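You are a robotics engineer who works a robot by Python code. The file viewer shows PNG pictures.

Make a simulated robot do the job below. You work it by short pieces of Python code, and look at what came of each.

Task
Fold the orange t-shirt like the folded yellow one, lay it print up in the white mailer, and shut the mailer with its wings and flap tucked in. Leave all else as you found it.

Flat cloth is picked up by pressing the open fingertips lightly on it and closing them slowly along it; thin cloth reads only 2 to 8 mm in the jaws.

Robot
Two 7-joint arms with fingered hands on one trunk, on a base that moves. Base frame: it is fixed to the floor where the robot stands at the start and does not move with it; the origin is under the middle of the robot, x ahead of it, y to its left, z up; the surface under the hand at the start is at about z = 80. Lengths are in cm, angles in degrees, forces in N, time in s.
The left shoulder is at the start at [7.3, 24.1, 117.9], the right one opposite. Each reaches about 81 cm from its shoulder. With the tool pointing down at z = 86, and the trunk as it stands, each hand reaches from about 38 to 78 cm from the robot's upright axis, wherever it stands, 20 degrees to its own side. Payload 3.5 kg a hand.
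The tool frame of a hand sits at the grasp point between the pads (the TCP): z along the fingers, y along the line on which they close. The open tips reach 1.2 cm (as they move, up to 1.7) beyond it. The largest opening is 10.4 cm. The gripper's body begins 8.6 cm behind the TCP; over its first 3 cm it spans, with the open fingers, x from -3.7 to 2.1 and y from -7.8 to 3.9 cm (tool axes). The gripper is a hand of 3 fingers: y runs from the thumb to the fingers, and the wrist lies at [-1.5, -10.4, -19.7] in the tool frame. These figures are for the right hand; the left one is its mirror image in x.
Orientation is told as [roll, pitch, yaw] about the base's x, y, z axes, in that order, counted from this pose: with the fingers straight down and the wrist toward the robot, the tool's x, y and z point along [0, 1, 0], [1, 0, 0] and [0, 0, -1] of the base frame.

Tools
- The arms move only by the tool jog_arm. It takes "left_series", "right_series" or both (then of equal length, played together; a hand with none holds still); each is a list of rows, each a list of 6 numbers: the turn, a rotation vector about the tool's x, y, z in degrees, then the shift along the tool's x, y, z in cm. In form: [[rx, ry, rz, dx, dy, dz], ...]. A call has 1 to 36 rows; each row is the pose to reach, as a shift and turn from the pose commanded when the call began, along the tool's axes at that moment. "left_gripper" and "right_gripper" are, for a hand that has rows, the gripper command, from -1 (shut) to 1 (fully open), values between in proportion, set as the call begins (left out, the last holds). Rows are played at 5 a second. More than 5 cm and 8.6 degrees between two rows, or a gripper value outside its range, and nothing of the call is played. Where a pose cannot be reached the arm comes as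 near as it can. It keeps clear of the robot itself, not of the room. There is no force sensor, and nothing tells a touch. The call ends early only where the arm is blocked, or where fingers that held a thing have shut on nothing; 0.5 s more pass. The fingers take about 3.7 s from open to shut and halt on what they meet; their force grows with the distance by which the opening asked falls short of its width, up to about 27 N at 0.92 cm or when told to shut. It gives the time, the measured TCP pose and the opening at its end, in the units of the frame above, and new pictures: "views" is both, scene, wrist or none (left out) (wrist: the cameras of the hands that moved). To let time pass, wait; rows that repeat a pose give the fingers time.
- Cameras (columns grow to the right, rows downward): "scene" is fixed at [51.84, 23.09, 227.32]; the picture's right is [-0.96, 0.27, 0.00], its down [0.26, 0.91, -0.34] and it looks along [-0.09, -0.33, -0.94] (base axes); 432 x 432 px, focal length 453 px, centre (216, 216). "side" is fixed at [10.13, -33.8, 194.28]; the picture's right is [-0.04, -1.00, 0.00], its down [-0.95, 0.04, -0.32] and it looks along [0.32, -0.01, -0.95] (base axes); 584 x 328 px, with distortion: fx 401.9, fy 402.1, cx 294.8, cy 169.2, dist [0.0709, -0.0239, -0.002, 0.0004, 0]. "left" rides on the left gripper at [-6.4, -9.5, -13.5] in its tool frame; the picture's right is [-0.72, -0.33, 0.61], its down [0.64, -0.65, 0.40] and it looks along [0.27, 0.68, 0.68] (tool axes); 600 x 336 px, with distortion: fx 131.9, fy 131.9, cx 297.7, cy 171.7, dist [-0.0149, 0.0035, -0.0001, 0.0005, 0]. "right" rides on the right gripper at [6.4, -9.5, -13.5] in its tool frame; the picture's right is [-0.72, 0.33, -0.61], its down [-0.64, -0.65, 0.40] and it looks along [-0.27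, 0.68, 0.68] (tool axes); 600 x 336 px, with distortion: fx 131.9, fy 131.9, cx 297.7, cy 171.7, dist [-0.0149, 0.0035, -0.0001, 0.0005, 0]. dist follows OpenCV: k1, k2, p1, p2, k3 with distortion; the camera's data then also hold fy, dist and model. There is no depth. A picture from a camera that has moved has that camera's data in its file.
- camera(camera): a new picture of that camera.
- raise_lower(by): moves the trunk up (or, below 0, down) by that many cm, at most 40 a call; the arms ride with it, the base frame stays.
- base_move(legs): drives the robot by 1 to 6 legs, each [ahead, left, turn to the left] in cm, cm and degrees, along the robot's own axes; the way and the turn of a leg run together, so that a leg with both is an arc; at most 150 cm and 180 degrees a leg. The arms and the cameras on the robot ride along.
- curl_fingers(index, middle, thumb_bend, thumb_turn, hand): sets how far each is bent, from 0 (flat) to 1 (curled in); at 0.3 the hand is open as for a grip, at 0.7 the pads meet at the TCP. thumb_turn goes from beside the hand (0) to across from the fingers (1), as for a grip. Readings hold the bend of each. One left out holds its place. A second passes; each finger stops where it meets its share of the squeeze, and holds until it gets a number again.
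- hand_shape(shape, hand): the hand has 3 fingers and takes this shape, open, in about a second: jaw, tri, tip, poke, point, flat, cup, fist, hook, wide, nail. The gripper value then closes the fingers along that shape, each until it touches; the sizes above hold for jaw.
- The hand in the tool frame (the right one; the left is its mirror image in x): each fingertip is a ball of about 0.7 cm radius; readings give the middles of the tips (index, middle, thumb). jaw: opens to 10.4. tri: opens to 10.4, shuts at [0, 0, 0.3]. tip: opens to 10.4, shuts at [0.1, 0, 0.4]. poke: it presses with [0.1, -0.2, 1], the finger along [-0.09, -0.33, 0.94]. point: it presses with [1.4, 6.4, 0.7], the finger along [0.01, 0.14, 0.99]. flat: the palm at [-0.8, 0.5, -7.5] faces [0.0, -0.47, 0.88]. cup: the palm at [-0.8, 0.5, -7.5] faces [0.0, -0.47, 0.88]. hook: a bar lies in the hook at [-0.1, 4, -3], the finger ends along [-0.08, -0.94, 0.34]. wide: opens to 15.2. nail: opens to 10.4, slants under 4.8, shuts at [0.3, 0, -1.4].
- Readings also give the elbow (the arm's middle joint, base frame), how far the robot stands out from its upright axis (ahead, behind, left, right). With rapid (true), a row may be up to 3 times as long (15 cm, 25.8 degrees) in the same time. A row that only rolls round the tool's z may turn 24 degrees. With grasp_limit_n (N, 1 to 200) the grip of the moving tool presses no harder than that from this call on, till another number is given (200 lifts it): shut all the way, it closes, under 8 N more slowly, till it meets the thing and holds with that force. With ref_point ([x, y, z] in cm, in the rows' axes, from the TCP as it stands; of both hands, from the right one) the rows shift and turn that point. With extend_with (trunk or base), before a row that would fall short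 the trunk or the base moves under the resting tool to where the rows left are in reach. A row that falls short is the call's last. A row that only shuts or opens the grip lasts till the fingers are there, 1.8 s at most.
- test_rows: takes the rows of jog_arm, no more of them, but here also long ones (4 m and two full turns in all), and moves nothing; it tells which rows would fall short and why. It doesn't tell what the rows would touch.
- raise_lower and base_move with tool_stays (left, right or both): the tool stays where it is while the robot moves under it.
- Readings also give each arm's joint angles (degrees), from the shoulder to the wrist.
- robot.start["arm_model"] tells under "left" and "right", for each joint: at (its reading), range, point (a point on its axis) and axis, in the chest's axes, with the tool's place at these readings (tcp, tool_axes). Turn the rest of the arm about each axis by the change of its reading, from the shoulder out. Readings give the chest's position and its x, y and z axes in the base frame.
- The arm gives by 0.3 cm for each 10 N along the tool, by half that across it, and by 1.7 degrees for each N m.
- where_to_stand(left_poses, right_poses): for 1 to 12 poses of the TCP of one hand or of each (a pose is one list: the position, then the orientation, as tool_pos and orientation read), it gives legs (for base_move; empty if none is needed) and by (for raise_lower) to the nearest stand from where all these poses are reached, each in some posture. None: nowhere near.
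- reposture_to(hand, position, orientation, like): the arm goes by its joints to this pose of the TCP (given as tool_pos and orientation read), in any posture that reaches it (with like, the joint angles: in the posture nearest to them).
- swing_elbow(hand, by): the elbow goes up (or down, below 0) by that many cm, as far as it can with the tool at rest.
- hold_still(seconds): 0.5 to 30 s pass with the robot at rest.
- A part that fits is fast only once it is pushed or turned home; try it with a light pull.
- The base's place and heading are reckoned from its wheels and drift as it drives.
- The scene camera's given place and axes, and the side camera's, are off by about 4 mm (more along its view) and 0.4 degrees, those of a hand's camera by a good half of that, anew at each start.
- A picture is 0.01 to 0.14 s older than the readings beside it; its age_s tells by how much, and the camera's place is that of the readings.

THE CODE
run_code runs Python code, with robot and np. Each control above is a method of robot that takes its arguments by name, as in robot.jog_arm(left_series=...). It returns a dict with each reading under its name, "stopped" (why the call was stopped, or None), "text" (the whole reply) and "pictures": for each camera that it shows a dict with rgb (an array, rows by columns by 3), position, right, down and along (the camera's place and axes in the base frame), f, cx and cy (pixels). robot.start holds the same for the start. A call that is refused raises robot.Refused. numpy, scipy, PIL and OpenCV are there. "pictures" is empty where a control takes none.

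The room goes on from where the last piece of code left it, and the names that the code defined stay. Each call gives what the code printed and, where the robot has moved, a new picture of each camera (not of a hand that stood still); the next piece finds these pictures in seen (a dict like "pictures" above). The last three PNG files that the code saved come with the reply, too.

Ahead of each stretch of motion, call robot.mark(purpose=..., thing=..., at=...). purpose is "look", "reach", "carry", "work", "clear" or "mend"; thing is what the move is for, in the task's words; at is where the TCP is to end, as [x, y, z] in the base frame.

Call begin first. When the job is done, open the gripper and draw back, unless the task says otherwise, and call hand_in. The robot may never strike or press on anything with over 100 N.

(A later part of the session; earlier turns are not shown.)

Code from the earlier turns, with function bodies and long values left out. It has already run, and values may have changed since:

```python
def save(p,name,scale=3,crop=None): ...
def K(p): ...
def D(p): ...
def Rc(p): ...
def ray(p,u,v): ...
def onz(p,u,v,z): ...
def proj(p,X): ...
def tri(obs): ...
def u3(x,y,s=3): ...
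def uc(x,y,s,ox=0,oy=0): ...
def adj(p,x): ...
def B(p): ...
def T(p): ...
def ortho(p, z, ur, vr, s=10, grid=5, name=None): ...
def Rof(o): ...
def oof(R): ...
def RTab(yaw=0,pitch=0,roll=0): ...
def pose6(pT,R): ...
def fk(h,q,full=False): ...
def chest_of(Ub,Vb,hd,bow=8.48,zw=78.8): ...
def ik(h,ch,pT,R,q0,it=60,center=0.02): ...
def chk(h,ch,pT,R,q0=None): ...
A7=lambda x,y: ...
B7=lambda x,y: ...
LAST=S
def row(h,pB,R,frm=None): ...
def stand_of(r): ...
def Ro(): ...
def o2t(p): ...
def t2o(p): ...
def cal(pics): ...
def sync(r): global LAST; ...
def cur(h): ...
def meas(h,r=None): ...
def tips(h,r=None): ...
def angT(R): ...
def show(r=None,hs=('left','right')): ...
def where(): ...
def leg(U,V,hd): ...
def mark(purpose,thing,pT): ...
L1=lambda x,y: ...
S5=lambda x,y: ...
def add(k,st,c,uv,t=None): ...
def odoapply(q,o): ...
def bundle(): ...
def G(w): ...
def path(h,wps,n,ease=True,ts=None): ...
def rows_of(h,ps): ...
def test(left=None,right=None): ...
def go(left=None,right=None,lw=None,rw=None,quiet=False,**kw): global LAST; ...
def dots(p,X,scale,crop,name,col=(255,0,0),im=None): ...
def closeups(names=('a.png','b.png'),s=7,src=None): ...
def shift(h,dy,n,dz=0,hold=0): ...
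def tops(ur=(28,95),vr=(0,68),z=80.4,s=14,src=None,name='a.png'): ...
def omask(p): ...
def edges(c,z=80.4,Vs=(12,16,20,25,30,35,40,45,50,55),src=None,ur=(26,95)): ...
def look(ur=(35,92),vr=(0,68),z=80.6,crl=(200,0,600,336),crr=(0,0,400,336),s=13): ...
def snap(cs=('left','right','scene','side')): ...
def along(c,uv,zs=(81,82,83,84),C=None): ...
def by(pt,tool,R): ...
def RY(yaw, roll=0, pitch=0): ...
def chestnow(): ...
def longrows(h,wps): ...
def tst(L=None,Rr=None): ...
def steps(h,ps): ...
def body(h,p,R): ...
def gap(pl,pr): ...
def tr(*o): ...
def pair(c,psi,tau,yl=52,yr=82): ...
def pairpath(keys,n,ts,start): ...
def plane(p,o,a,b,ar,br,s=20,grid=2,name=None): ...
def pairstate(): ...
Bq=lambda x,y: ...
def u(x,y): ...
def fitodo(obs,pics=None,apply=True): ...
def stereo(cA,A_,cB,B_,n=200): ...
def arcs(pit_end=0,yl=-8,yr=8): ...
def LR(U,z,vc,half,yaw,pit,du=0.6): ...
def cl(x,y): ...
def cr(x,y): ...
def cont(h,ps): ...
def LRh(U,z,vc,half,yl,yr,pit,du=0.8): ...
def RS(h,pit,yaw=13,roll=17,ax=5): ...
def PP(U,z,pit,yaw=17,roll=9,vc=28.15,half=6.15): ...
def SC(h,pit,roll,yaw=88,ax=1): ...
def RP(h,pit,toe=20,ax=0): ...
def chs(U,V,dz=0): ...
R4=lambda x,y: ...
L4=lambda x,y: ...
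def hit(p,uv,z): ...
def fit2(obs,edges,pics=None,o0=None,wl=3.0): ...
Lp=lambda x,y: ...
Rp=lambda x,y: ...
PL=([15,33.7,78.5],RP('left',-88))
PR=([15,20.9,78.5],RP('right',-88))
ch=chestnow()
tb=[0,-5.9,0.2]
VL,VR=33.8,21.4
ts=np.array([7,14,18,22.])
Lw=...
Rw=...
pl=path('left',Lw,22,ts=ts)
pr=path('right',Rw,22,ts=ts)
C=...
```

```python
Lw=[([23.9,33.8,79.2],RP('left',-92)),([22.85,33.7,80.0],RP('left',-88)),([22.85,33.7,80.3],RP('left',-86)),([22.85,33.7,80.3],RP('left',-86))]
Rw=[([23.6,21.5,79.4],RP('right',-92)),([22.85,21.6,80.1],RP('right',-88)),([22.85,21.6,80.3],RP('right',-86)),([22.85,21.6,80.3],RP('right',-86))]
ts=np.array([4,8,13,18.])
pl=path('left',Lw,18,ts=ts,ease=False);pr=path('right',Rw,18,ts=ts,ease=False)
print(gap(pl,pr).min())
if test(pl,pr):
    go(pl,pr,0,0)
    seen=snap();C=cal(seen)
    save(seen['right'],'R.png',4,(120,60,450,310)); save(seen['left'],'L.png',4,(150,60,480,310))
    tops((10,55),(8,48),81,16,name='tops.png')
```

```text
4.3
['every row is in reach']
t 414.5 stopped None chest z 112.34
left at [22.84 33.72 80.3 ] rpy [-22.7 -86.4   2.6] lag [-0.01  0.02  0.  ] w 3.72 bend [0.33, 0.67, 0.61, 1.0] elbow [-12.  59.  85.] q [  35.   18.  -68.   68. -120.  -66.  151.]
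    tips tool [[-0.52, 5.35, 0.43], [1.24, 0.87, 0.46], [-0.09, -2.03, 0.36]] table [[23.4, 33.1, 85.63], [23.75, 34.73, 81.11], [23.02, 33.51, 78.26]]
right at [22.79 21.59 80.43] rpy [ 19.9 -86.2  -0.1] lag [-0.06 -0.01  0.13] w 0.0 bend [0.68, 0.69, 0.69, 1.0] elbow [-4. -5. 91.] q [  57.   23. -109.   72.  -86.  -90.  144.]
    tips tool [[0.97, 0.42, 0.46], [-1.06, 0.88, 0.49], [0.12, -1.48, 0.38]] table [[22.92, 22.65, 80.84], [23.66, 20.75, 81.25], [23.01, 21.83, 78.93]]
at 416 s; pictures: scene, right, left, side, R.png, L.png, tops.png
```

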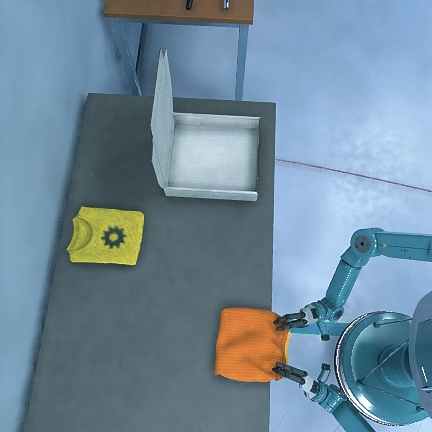

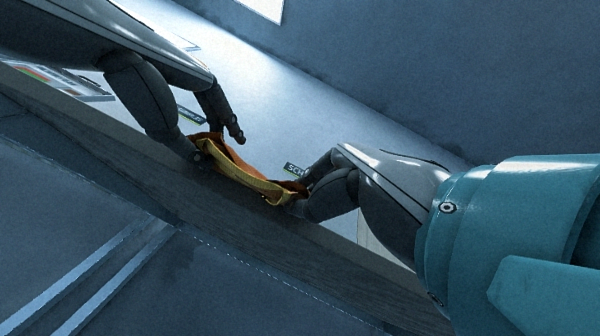

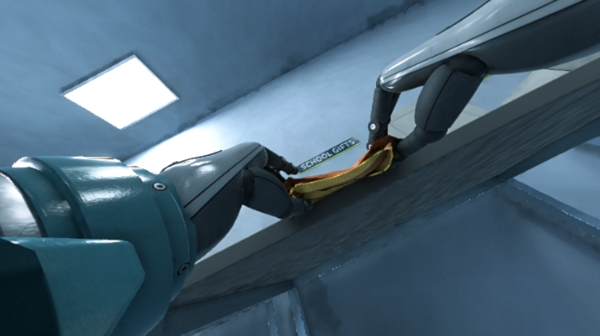

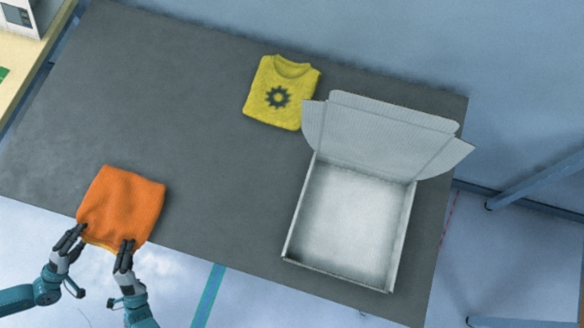

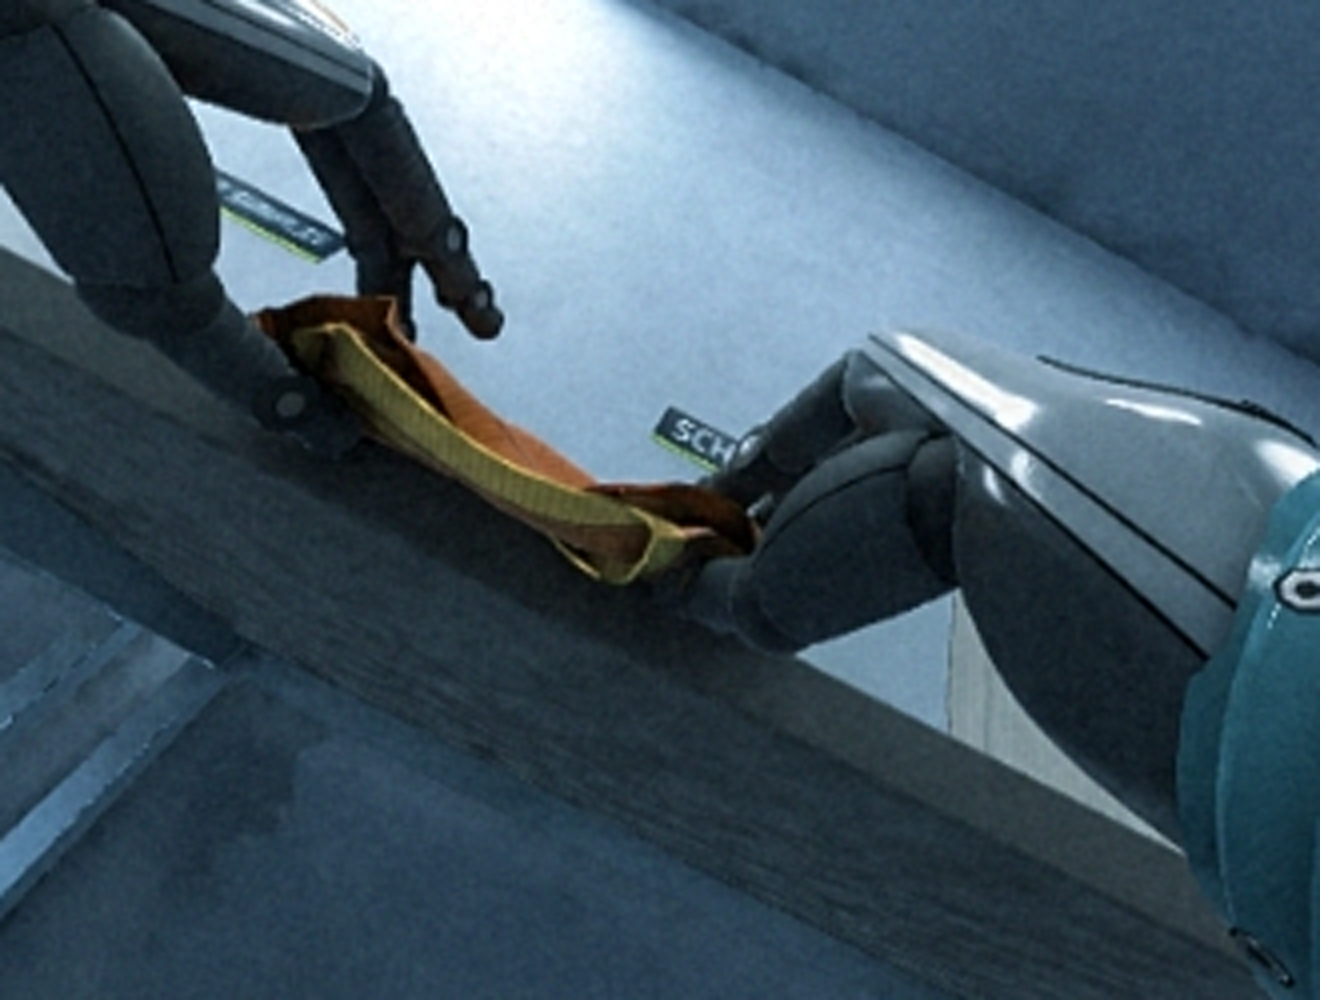

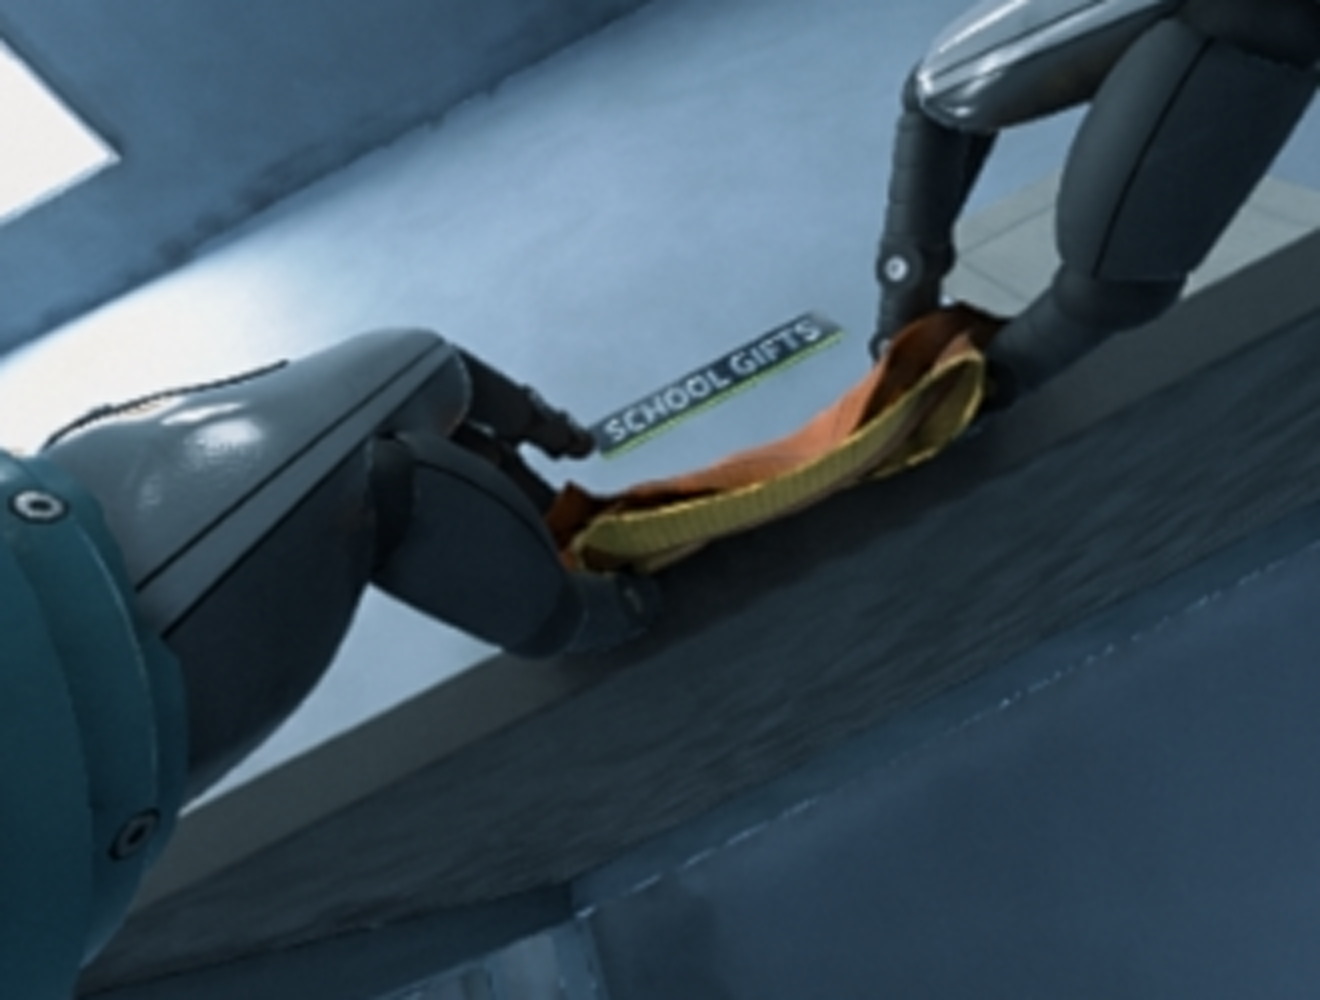

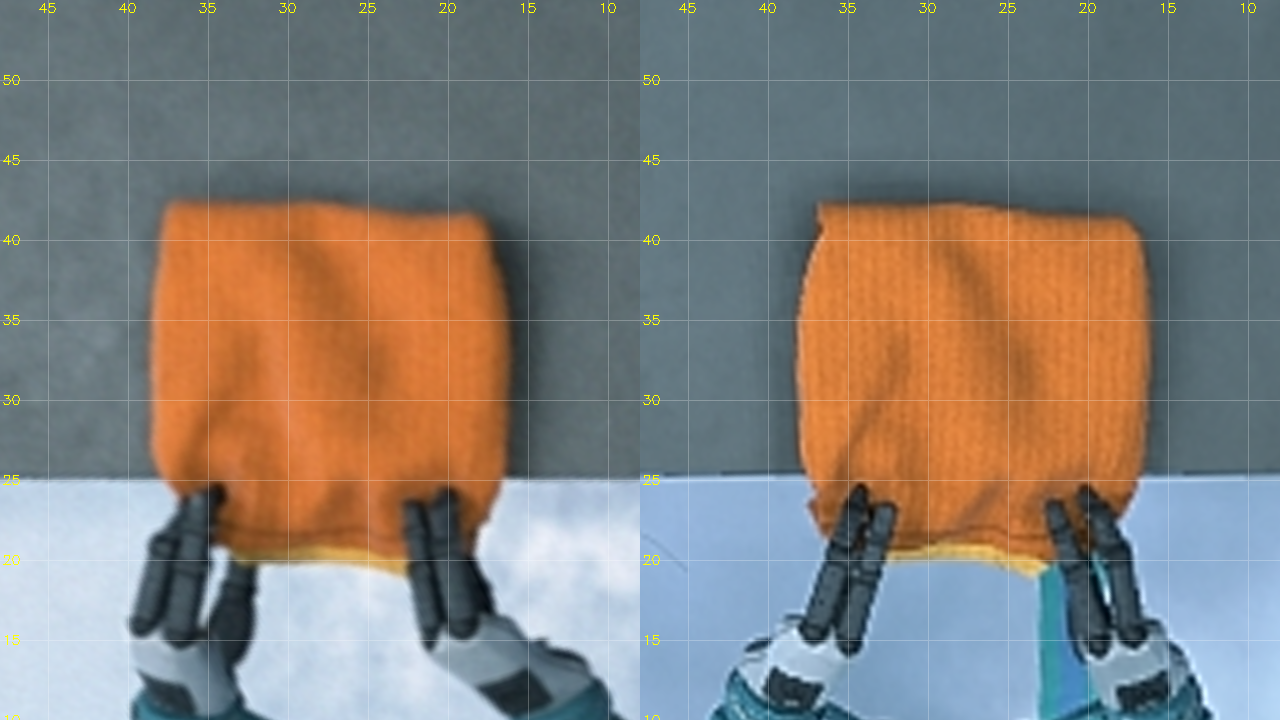

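```python
r=go([cur('left')],None,0)
print(r['text'][:900])
seen=snap();C=cal(seen)
save(seen['right'],'R.png',4,(120,60,450,310)); save(seen['left'],'L.png',4,(150,60,480,310))
```

```text
t 416.5 stopped None chest z 112.34
left at [22.86 33.75 80.35] rpy [-22.1 -86.    2. ] lag [0.01 0.05 0.05] w 2.22 bend [0.34, 0.63, 0.75, 1.0] elbow [-12.  60.  85.] q [  35.   18.  -68.   69. -120.  -66.  151.]
    tips tool [[-0.47, 5.12, 0.47], [1.21, 1.32, 0.6], [-0.05, -0.46, 0.36]] table [[23.5, 33.16, 85.44], [23.93, 34.68, 81.6], [23.15, 33.58, 79.87]]
time: 416.5
left_tool_pos: [32.6, 24.04, 80.35]
left_orientation: [-22.1, -86.0, -17.1]
left_gripper_width: 2.22
left_shape: jaw
left_bend: [0.34, 0.63, 0.75, 1.0]
left_fingertips: [[-0.47, 5.12, 0.47], [1.21, 1.32, 0.6], [-0.05, -0.46, 0.36]]
left_joint angles: [35.2, 18.5, -68.4, 68.7, -119.5, -65.9, 150.8]
left_elbow: [7.8, 59.9, 85.3]
right_tool_pos: [28.53, 12.67, 80.52]
right_orientation: [19.7, -86.4, -18.9]
right_gripper_width: 0.0
right_shape: jaw
right_bend: [0.67, 0.69, 0.68, 1.0]
right_fingertips: [[0.67, 0.59, 0.52], [-1.45, 0.74, 0.48], [0.03, -1.27, 0.25]]
right_joint angles: [57.2, 22.6, -108.9, 71.8, -86.1, -89.8, 144.4]
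right_elbow: [-5.2, -3.4, 91.0]
left joints allow a turn about the tool's z of: [160.0, -60.0]
trunk travel left (down, up): [-21.7, 53.7]
robot x, y, heading: [-22.94, 37.14, -17.9]
stands out: [59.0, 24.0, 39.0, 41.0]
chest position: [-15.84, 34.9, 112
at 417 s; pictures: scene, left, side, R.png, L.png
```

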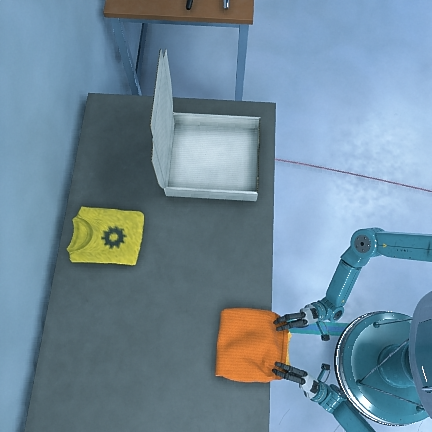

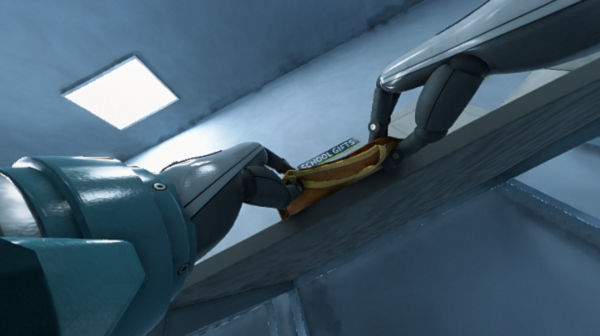

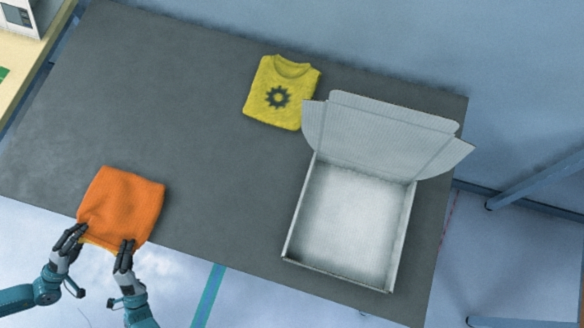

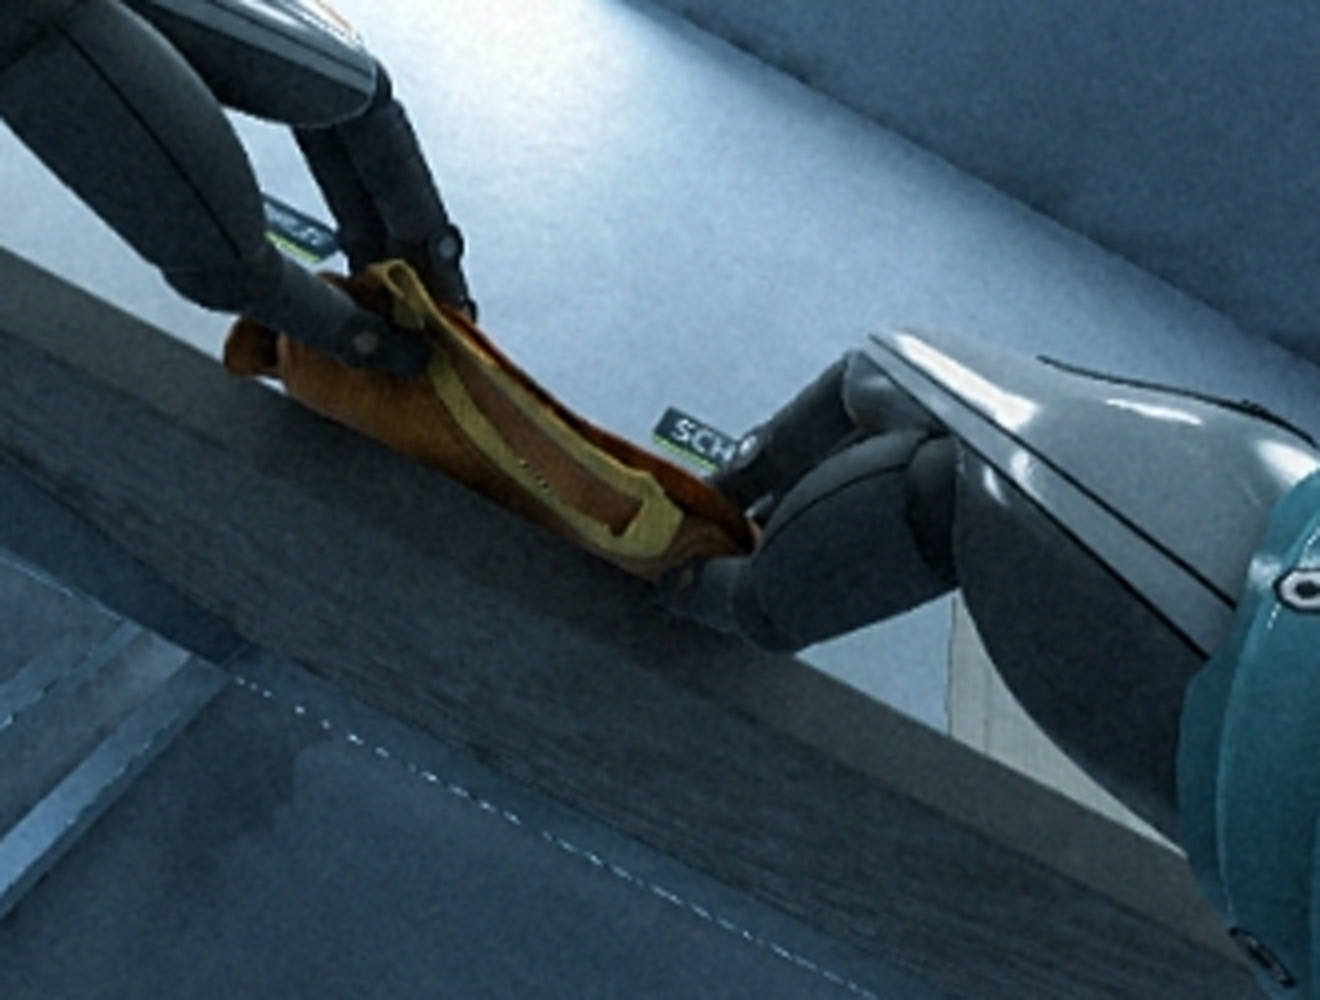

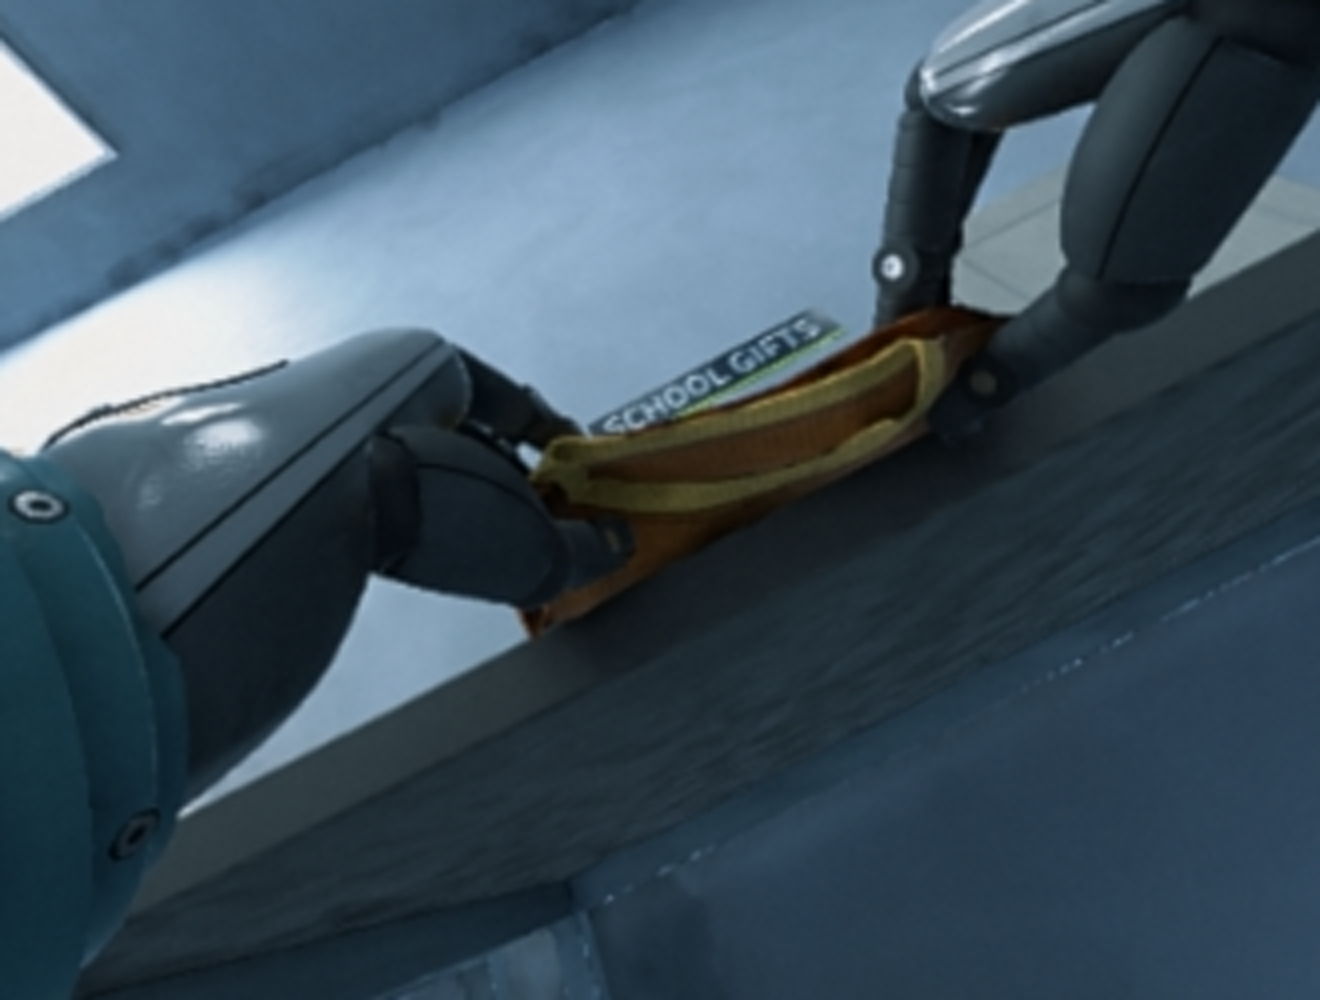

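```python
r=robot.curl_fingers(index=0.8,hand='left');LAST=r;show(r)
r=robot.hold_still(seconds=0.8);LAST=r;show(r,['left'])
seen=snap();C=cal(seen)
save(seen['right'],'R.png',4,(120,60,450,310)); save(seen['left'],'L.png',4,(150,60,480,310))
```

```text
t 418.0 stopped None chest z 112.34
left at [22.88 33.71 80.5 ] rpy [-21.1 -86.2   1. ] lag [0.03 0.01 0.2 ] w 0.3 bend [0.52, 0.67, 0.74, 1.0] elbow [-12.  60.  85.] q [  35.   18.  -68.   69. -120.  -66.  151.]
    tips tool [[-0.83, 2.65, 0.65], [1.47, 0.9, 0.47], [-0.54, 1.16, -0.38]] table [[23.38, 32.71, 83.12], [23.89, 34.93, 81.33], [22.42, 33.34, 81.69]]
right at [22.74 21.67 80.53] rpy [ 19.9 -86.4   0. ] lag [-0.11  0.07  0.23] w 0.0 bend [0.67, 0.69, 0.68, 1.0] elbow [-4. -5. 91.] q [  57.   23. -109.   72.  -86.  -90.  144.]
    tips tool [[0.67, 0.59, 0.52], [-1.45, 0.74, 0.48], [0.03, -1.27, 0.25]] table [[23.03, 22.48, 81.1], [23.73, 20.47, 81.21], [22.88, 21.79, 79.25]]
t 418.9 stopped None chest z 112.34
left at [22.88 33.71 80.51] rpy [-21.2 -86.2   1.1] lag [0.03 0.01 0.21] w 0.3 bend [0.52, 0.67, 0.73, 1.0] elbow [-12.  60.  85.] q [  35.   18.  -68.   69. -120.  -66.  151.]
    tips tool [[-0.84, 2.63, 0.71], [1.47, 0.9, 0.47], [-0.54, 1.16, -0.38]] table [[23.43, 32.68, 83.11], [23.89, 34.93, 81.34], [22.42, 33.34, 81.7]]
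at 419 s; pictures: scene, left, side, R.png, L.png
```

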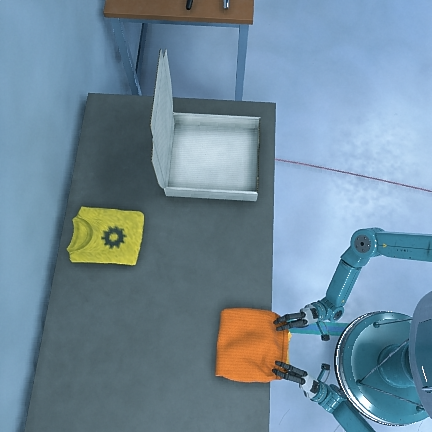

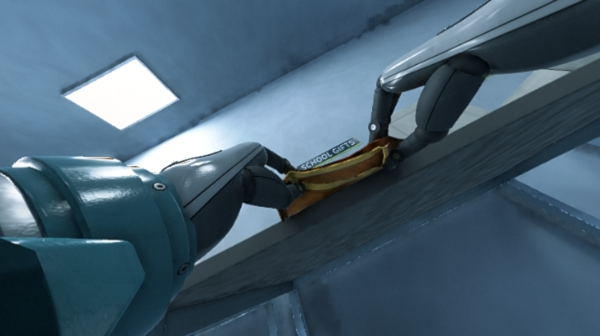

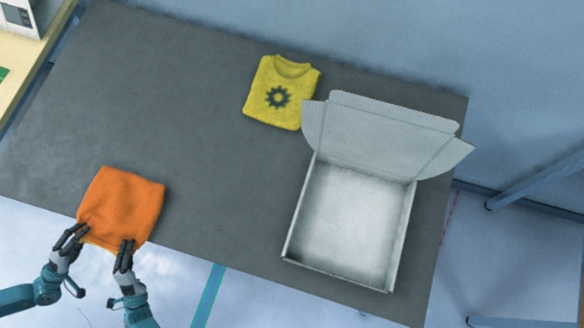

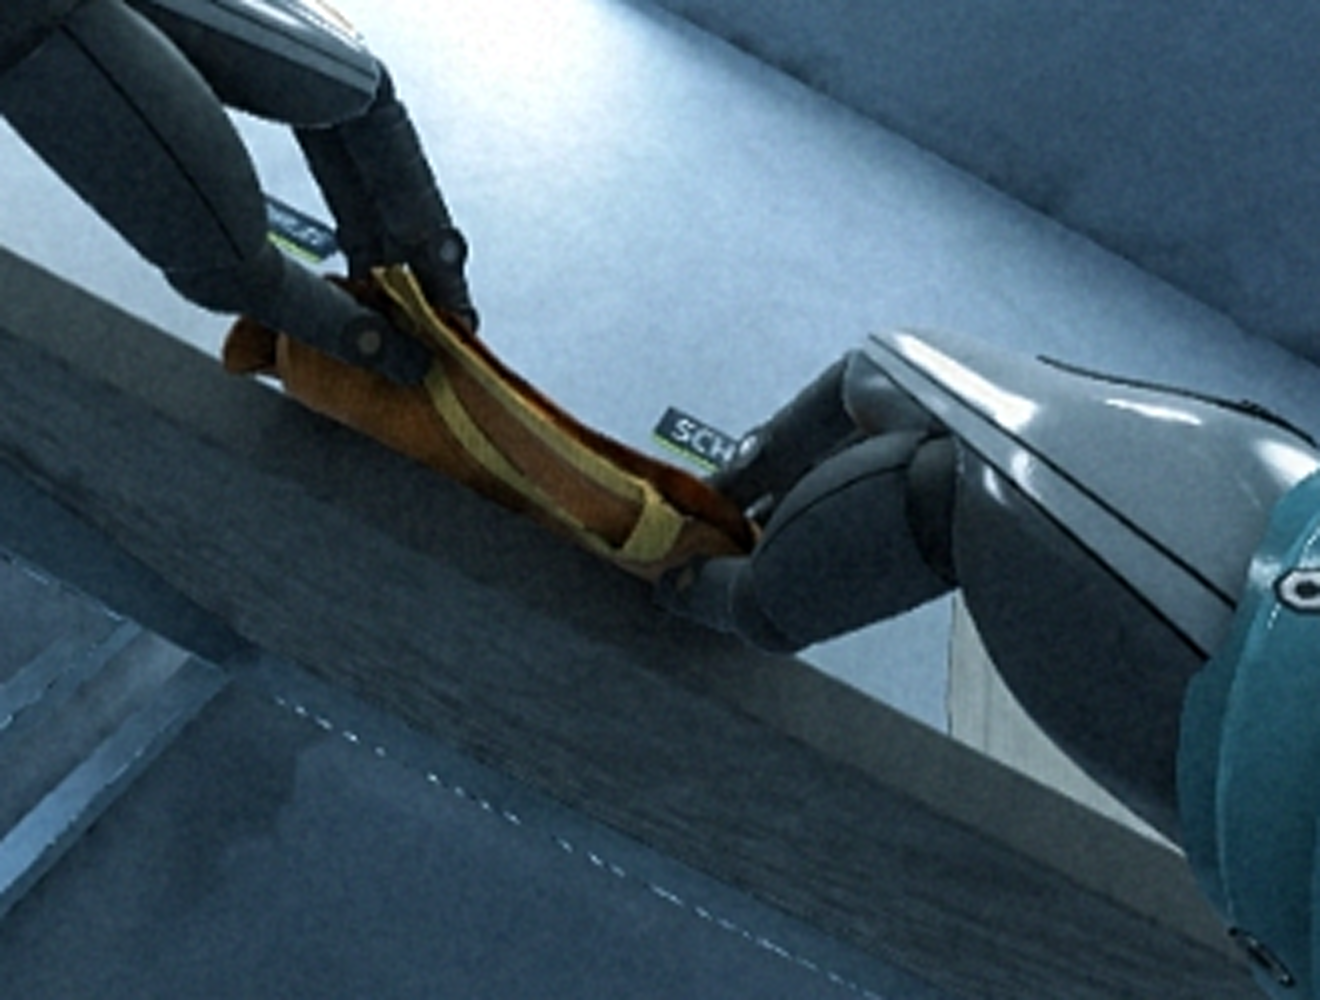

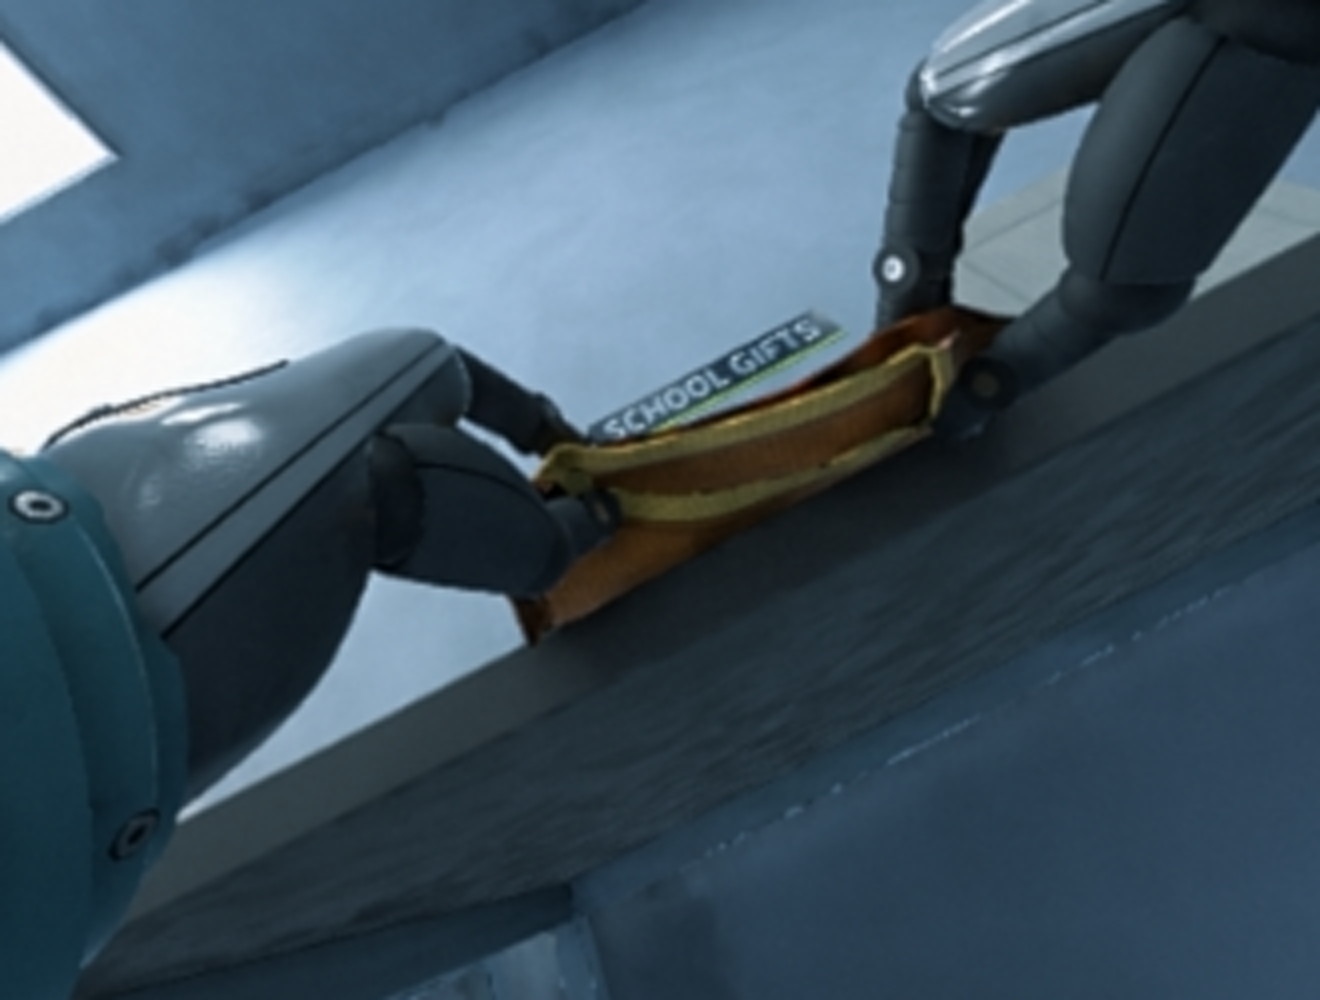

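```python
mark('mend','orange t-shirt: even grip of the left hand',cur('left')[0])
go([cur('left')],None,2.4)
go([cur('left')],None,0)
seen=snap();C=cal(seen)
save(seen['right'],'R.png',4,(120,60,450,310)); save(seen['left'],'L.png',4,(150,60,480,310))
tops((10,55),(8,48),81,16,name='tops.png')
```

```text
t 420.5 stopped None chest z 112.33
left at [22.91 33.71 80.32] rpy [-21.3 -86.1   1.2] lag [0.06 0.01 0.02] w 1.62 bend [0.69, 0.65, 0.65, 1.0] elbow [-12.  59.  85.] q [  35.   18.  -68.   68. -120.  -66.  151.]
    tips tool [[-0.62, 1.07, 0.27], [1.04, 1.44, 0.29], [-0.1, -0.79, 0.02]] table [[23.02, 33.04, 81.39], [23.63, 34.59, 81.71], [22.84, 33.61, 79.53]]
t 421.6 stopped None chest z 112.34
left at [22.9  33.7  80.34] rpy [-21.4 -86.1   1.3] lag [ 0.05 -0.    0.04] w 0.93 bend [0.71, 0.68, 0.67, 1.0] elbow [-12.  59.  85.] q [  35.   18.  -68.   68. -120.  -66.  151.]
    tips tool [[-1.16, 0.58, 0.2], [1.03, 1.19, 0.3], [0.16, -0.53, 0.02]] table [[22.73, 32.54, 80.93], [23.61, 34.56, 81.48], [22.94, 33.84, 79.81]]
at 422 s; pictures: scene, side, R.png, L.png, tops.png
```

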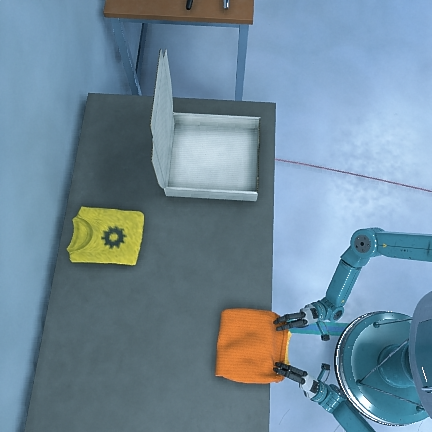

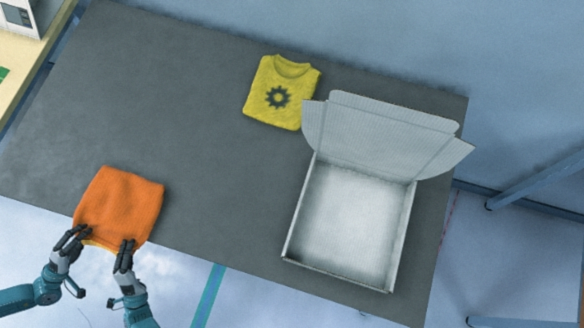

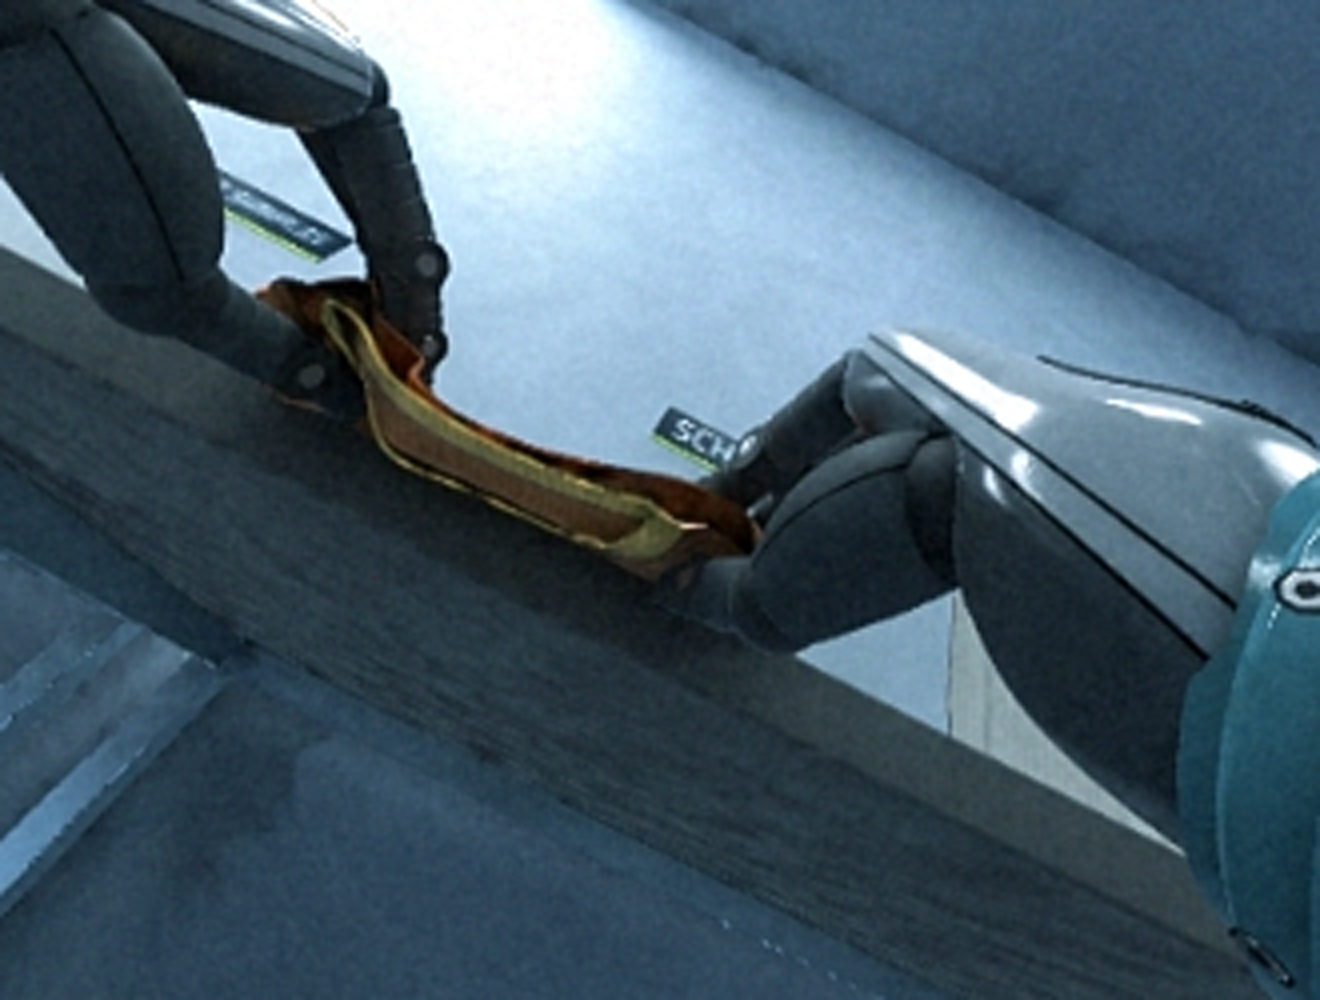

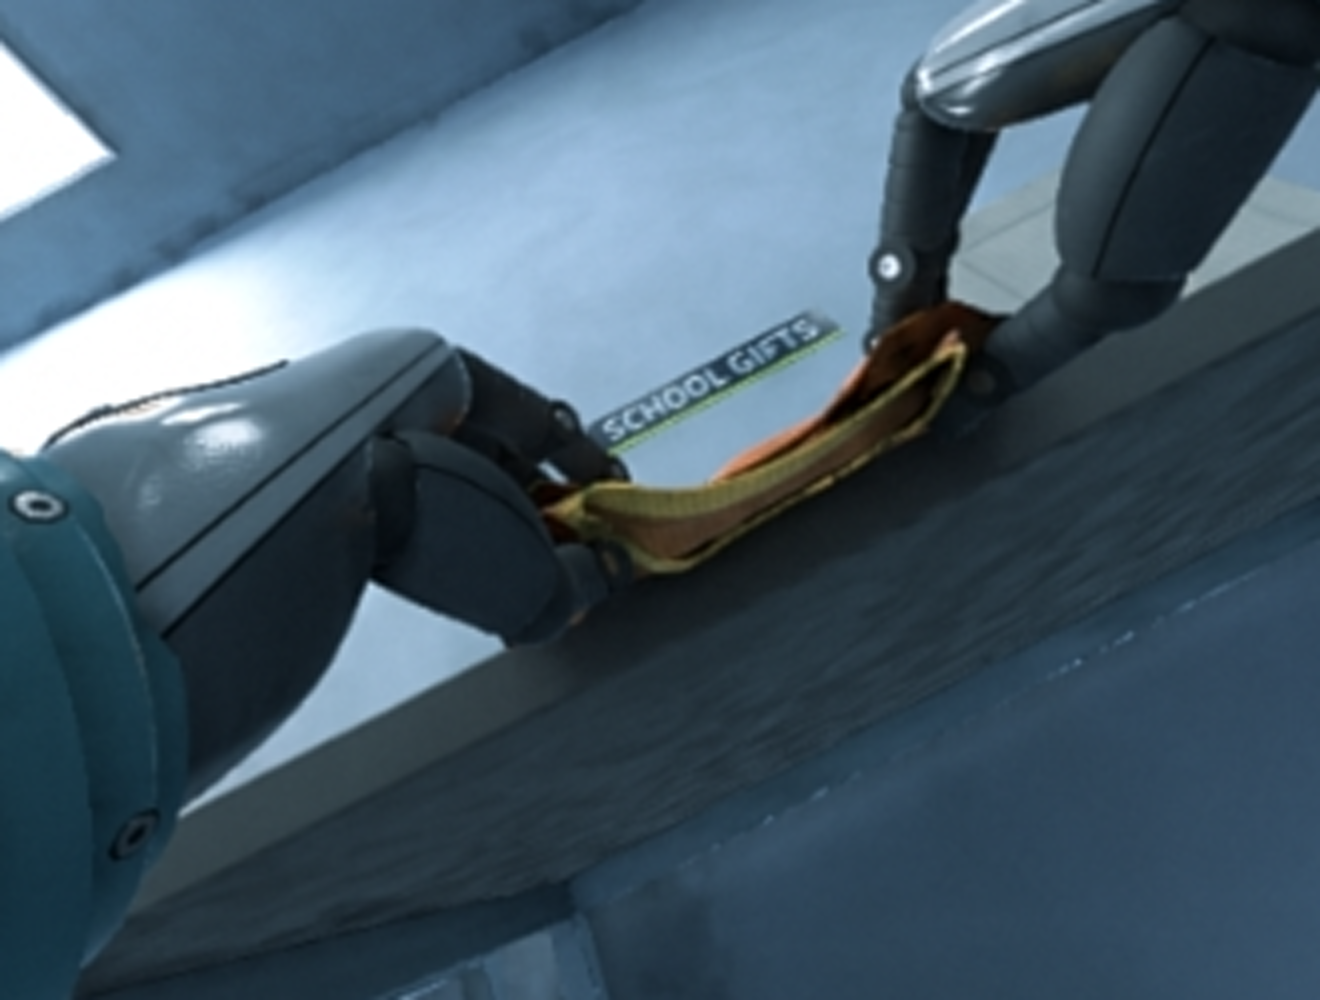

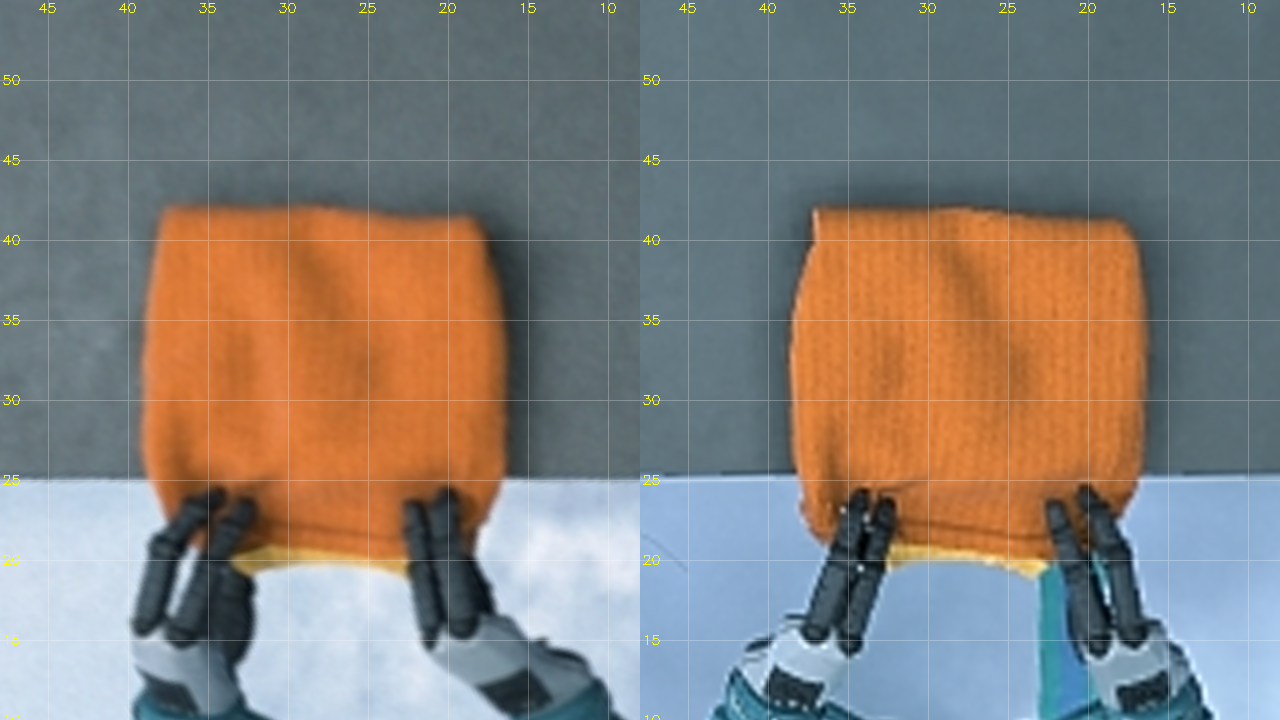

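```python
def HP(U,z,pit,vc=27.65,half=6.05,ax=0):
    d=np.radians(ax)
    return ([U-half*np.sin(d),vc+half*np.cos(d),z],RP('left',pit,20,ax)),([U+half*np.sin(d),vc-half*np.cos(d),z],RP('right',pit,20,ax))
W=[HP(23.3,83.5,-82),HP(26,90,-67),HP(29.5,96.5,-50)]
W2=[HP(29,102.5,-42),HP(22,109,-38)]
pl=path('left',[w[0] for w in W+W2],24);pr=path('right',[w[1] for w in W+W2],24);print(test(pl,pr))
pl=path('left',[w[0] for w in W],13);pr=path('right',[w[1] for w in W],13)
print(gap(pl,pr).min(),steps('left',pl),steps('right',pr))
if test(pl,pr):
    mark('carry','folded orange t-shirt',[52.5,-30,83])
    go(pl,pr)
    seen=snap();C=cal(seen)
    save(seen['right'],'R.png',2); save(seen['left'],'L.png',2)
    tops((10,55),(8,48),81,16,name='tops.png')
```

```text
['every row is in reach']
True
4.3 (np.float64(1.72), np.float64(3.93)) (np.float64(1.72), np.float64(3.93))
['every row is in reach']
t 425.4 stopped None chest z 112.37
left at [29.6  33.68 96.43] rpy [-20.3 -50.2   0.2] lag [ 0.1  -0.02 -0.07] w 0.27 bend [0.7, 0.67, 0.69, 1.0] elbow [-6. 64. 92.] q [ 52.  27. -53. 111. -19. -49.  74.]
    tips tool [[-0.46, 0.61, 0.4], [1.26, 1.06, 0.35], [0.6, -0.68, 0.15]] table [[30.16, 33.11, 96.76], [30.87, 34.75, 96.75], [29.43, 34.19, 95.68]]
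right at [29.48 21.62 96.46] rpy [ 19.8 -50.1   0. ] lag [-0.02  0.02 -0.04] w 0.0 bend [0.69, 0.7, 0.68, 1.0] elbow [  0. -13. 105.] q [ 86.  40. -95. 114. -21. -62. 112.]
    tips tool [[0.67, 0.27, 0.38], [-0.82, 0.59, 0.49], [0.01, -1.35, 0.37]] table [[29.75, 22.38, 96.58], [30.42, 21.01, 96.44], [28.87, 21.75, 95.2]]
at 426 s; pictures: scene, right, left, side, R.png, L.png, tops.png
```

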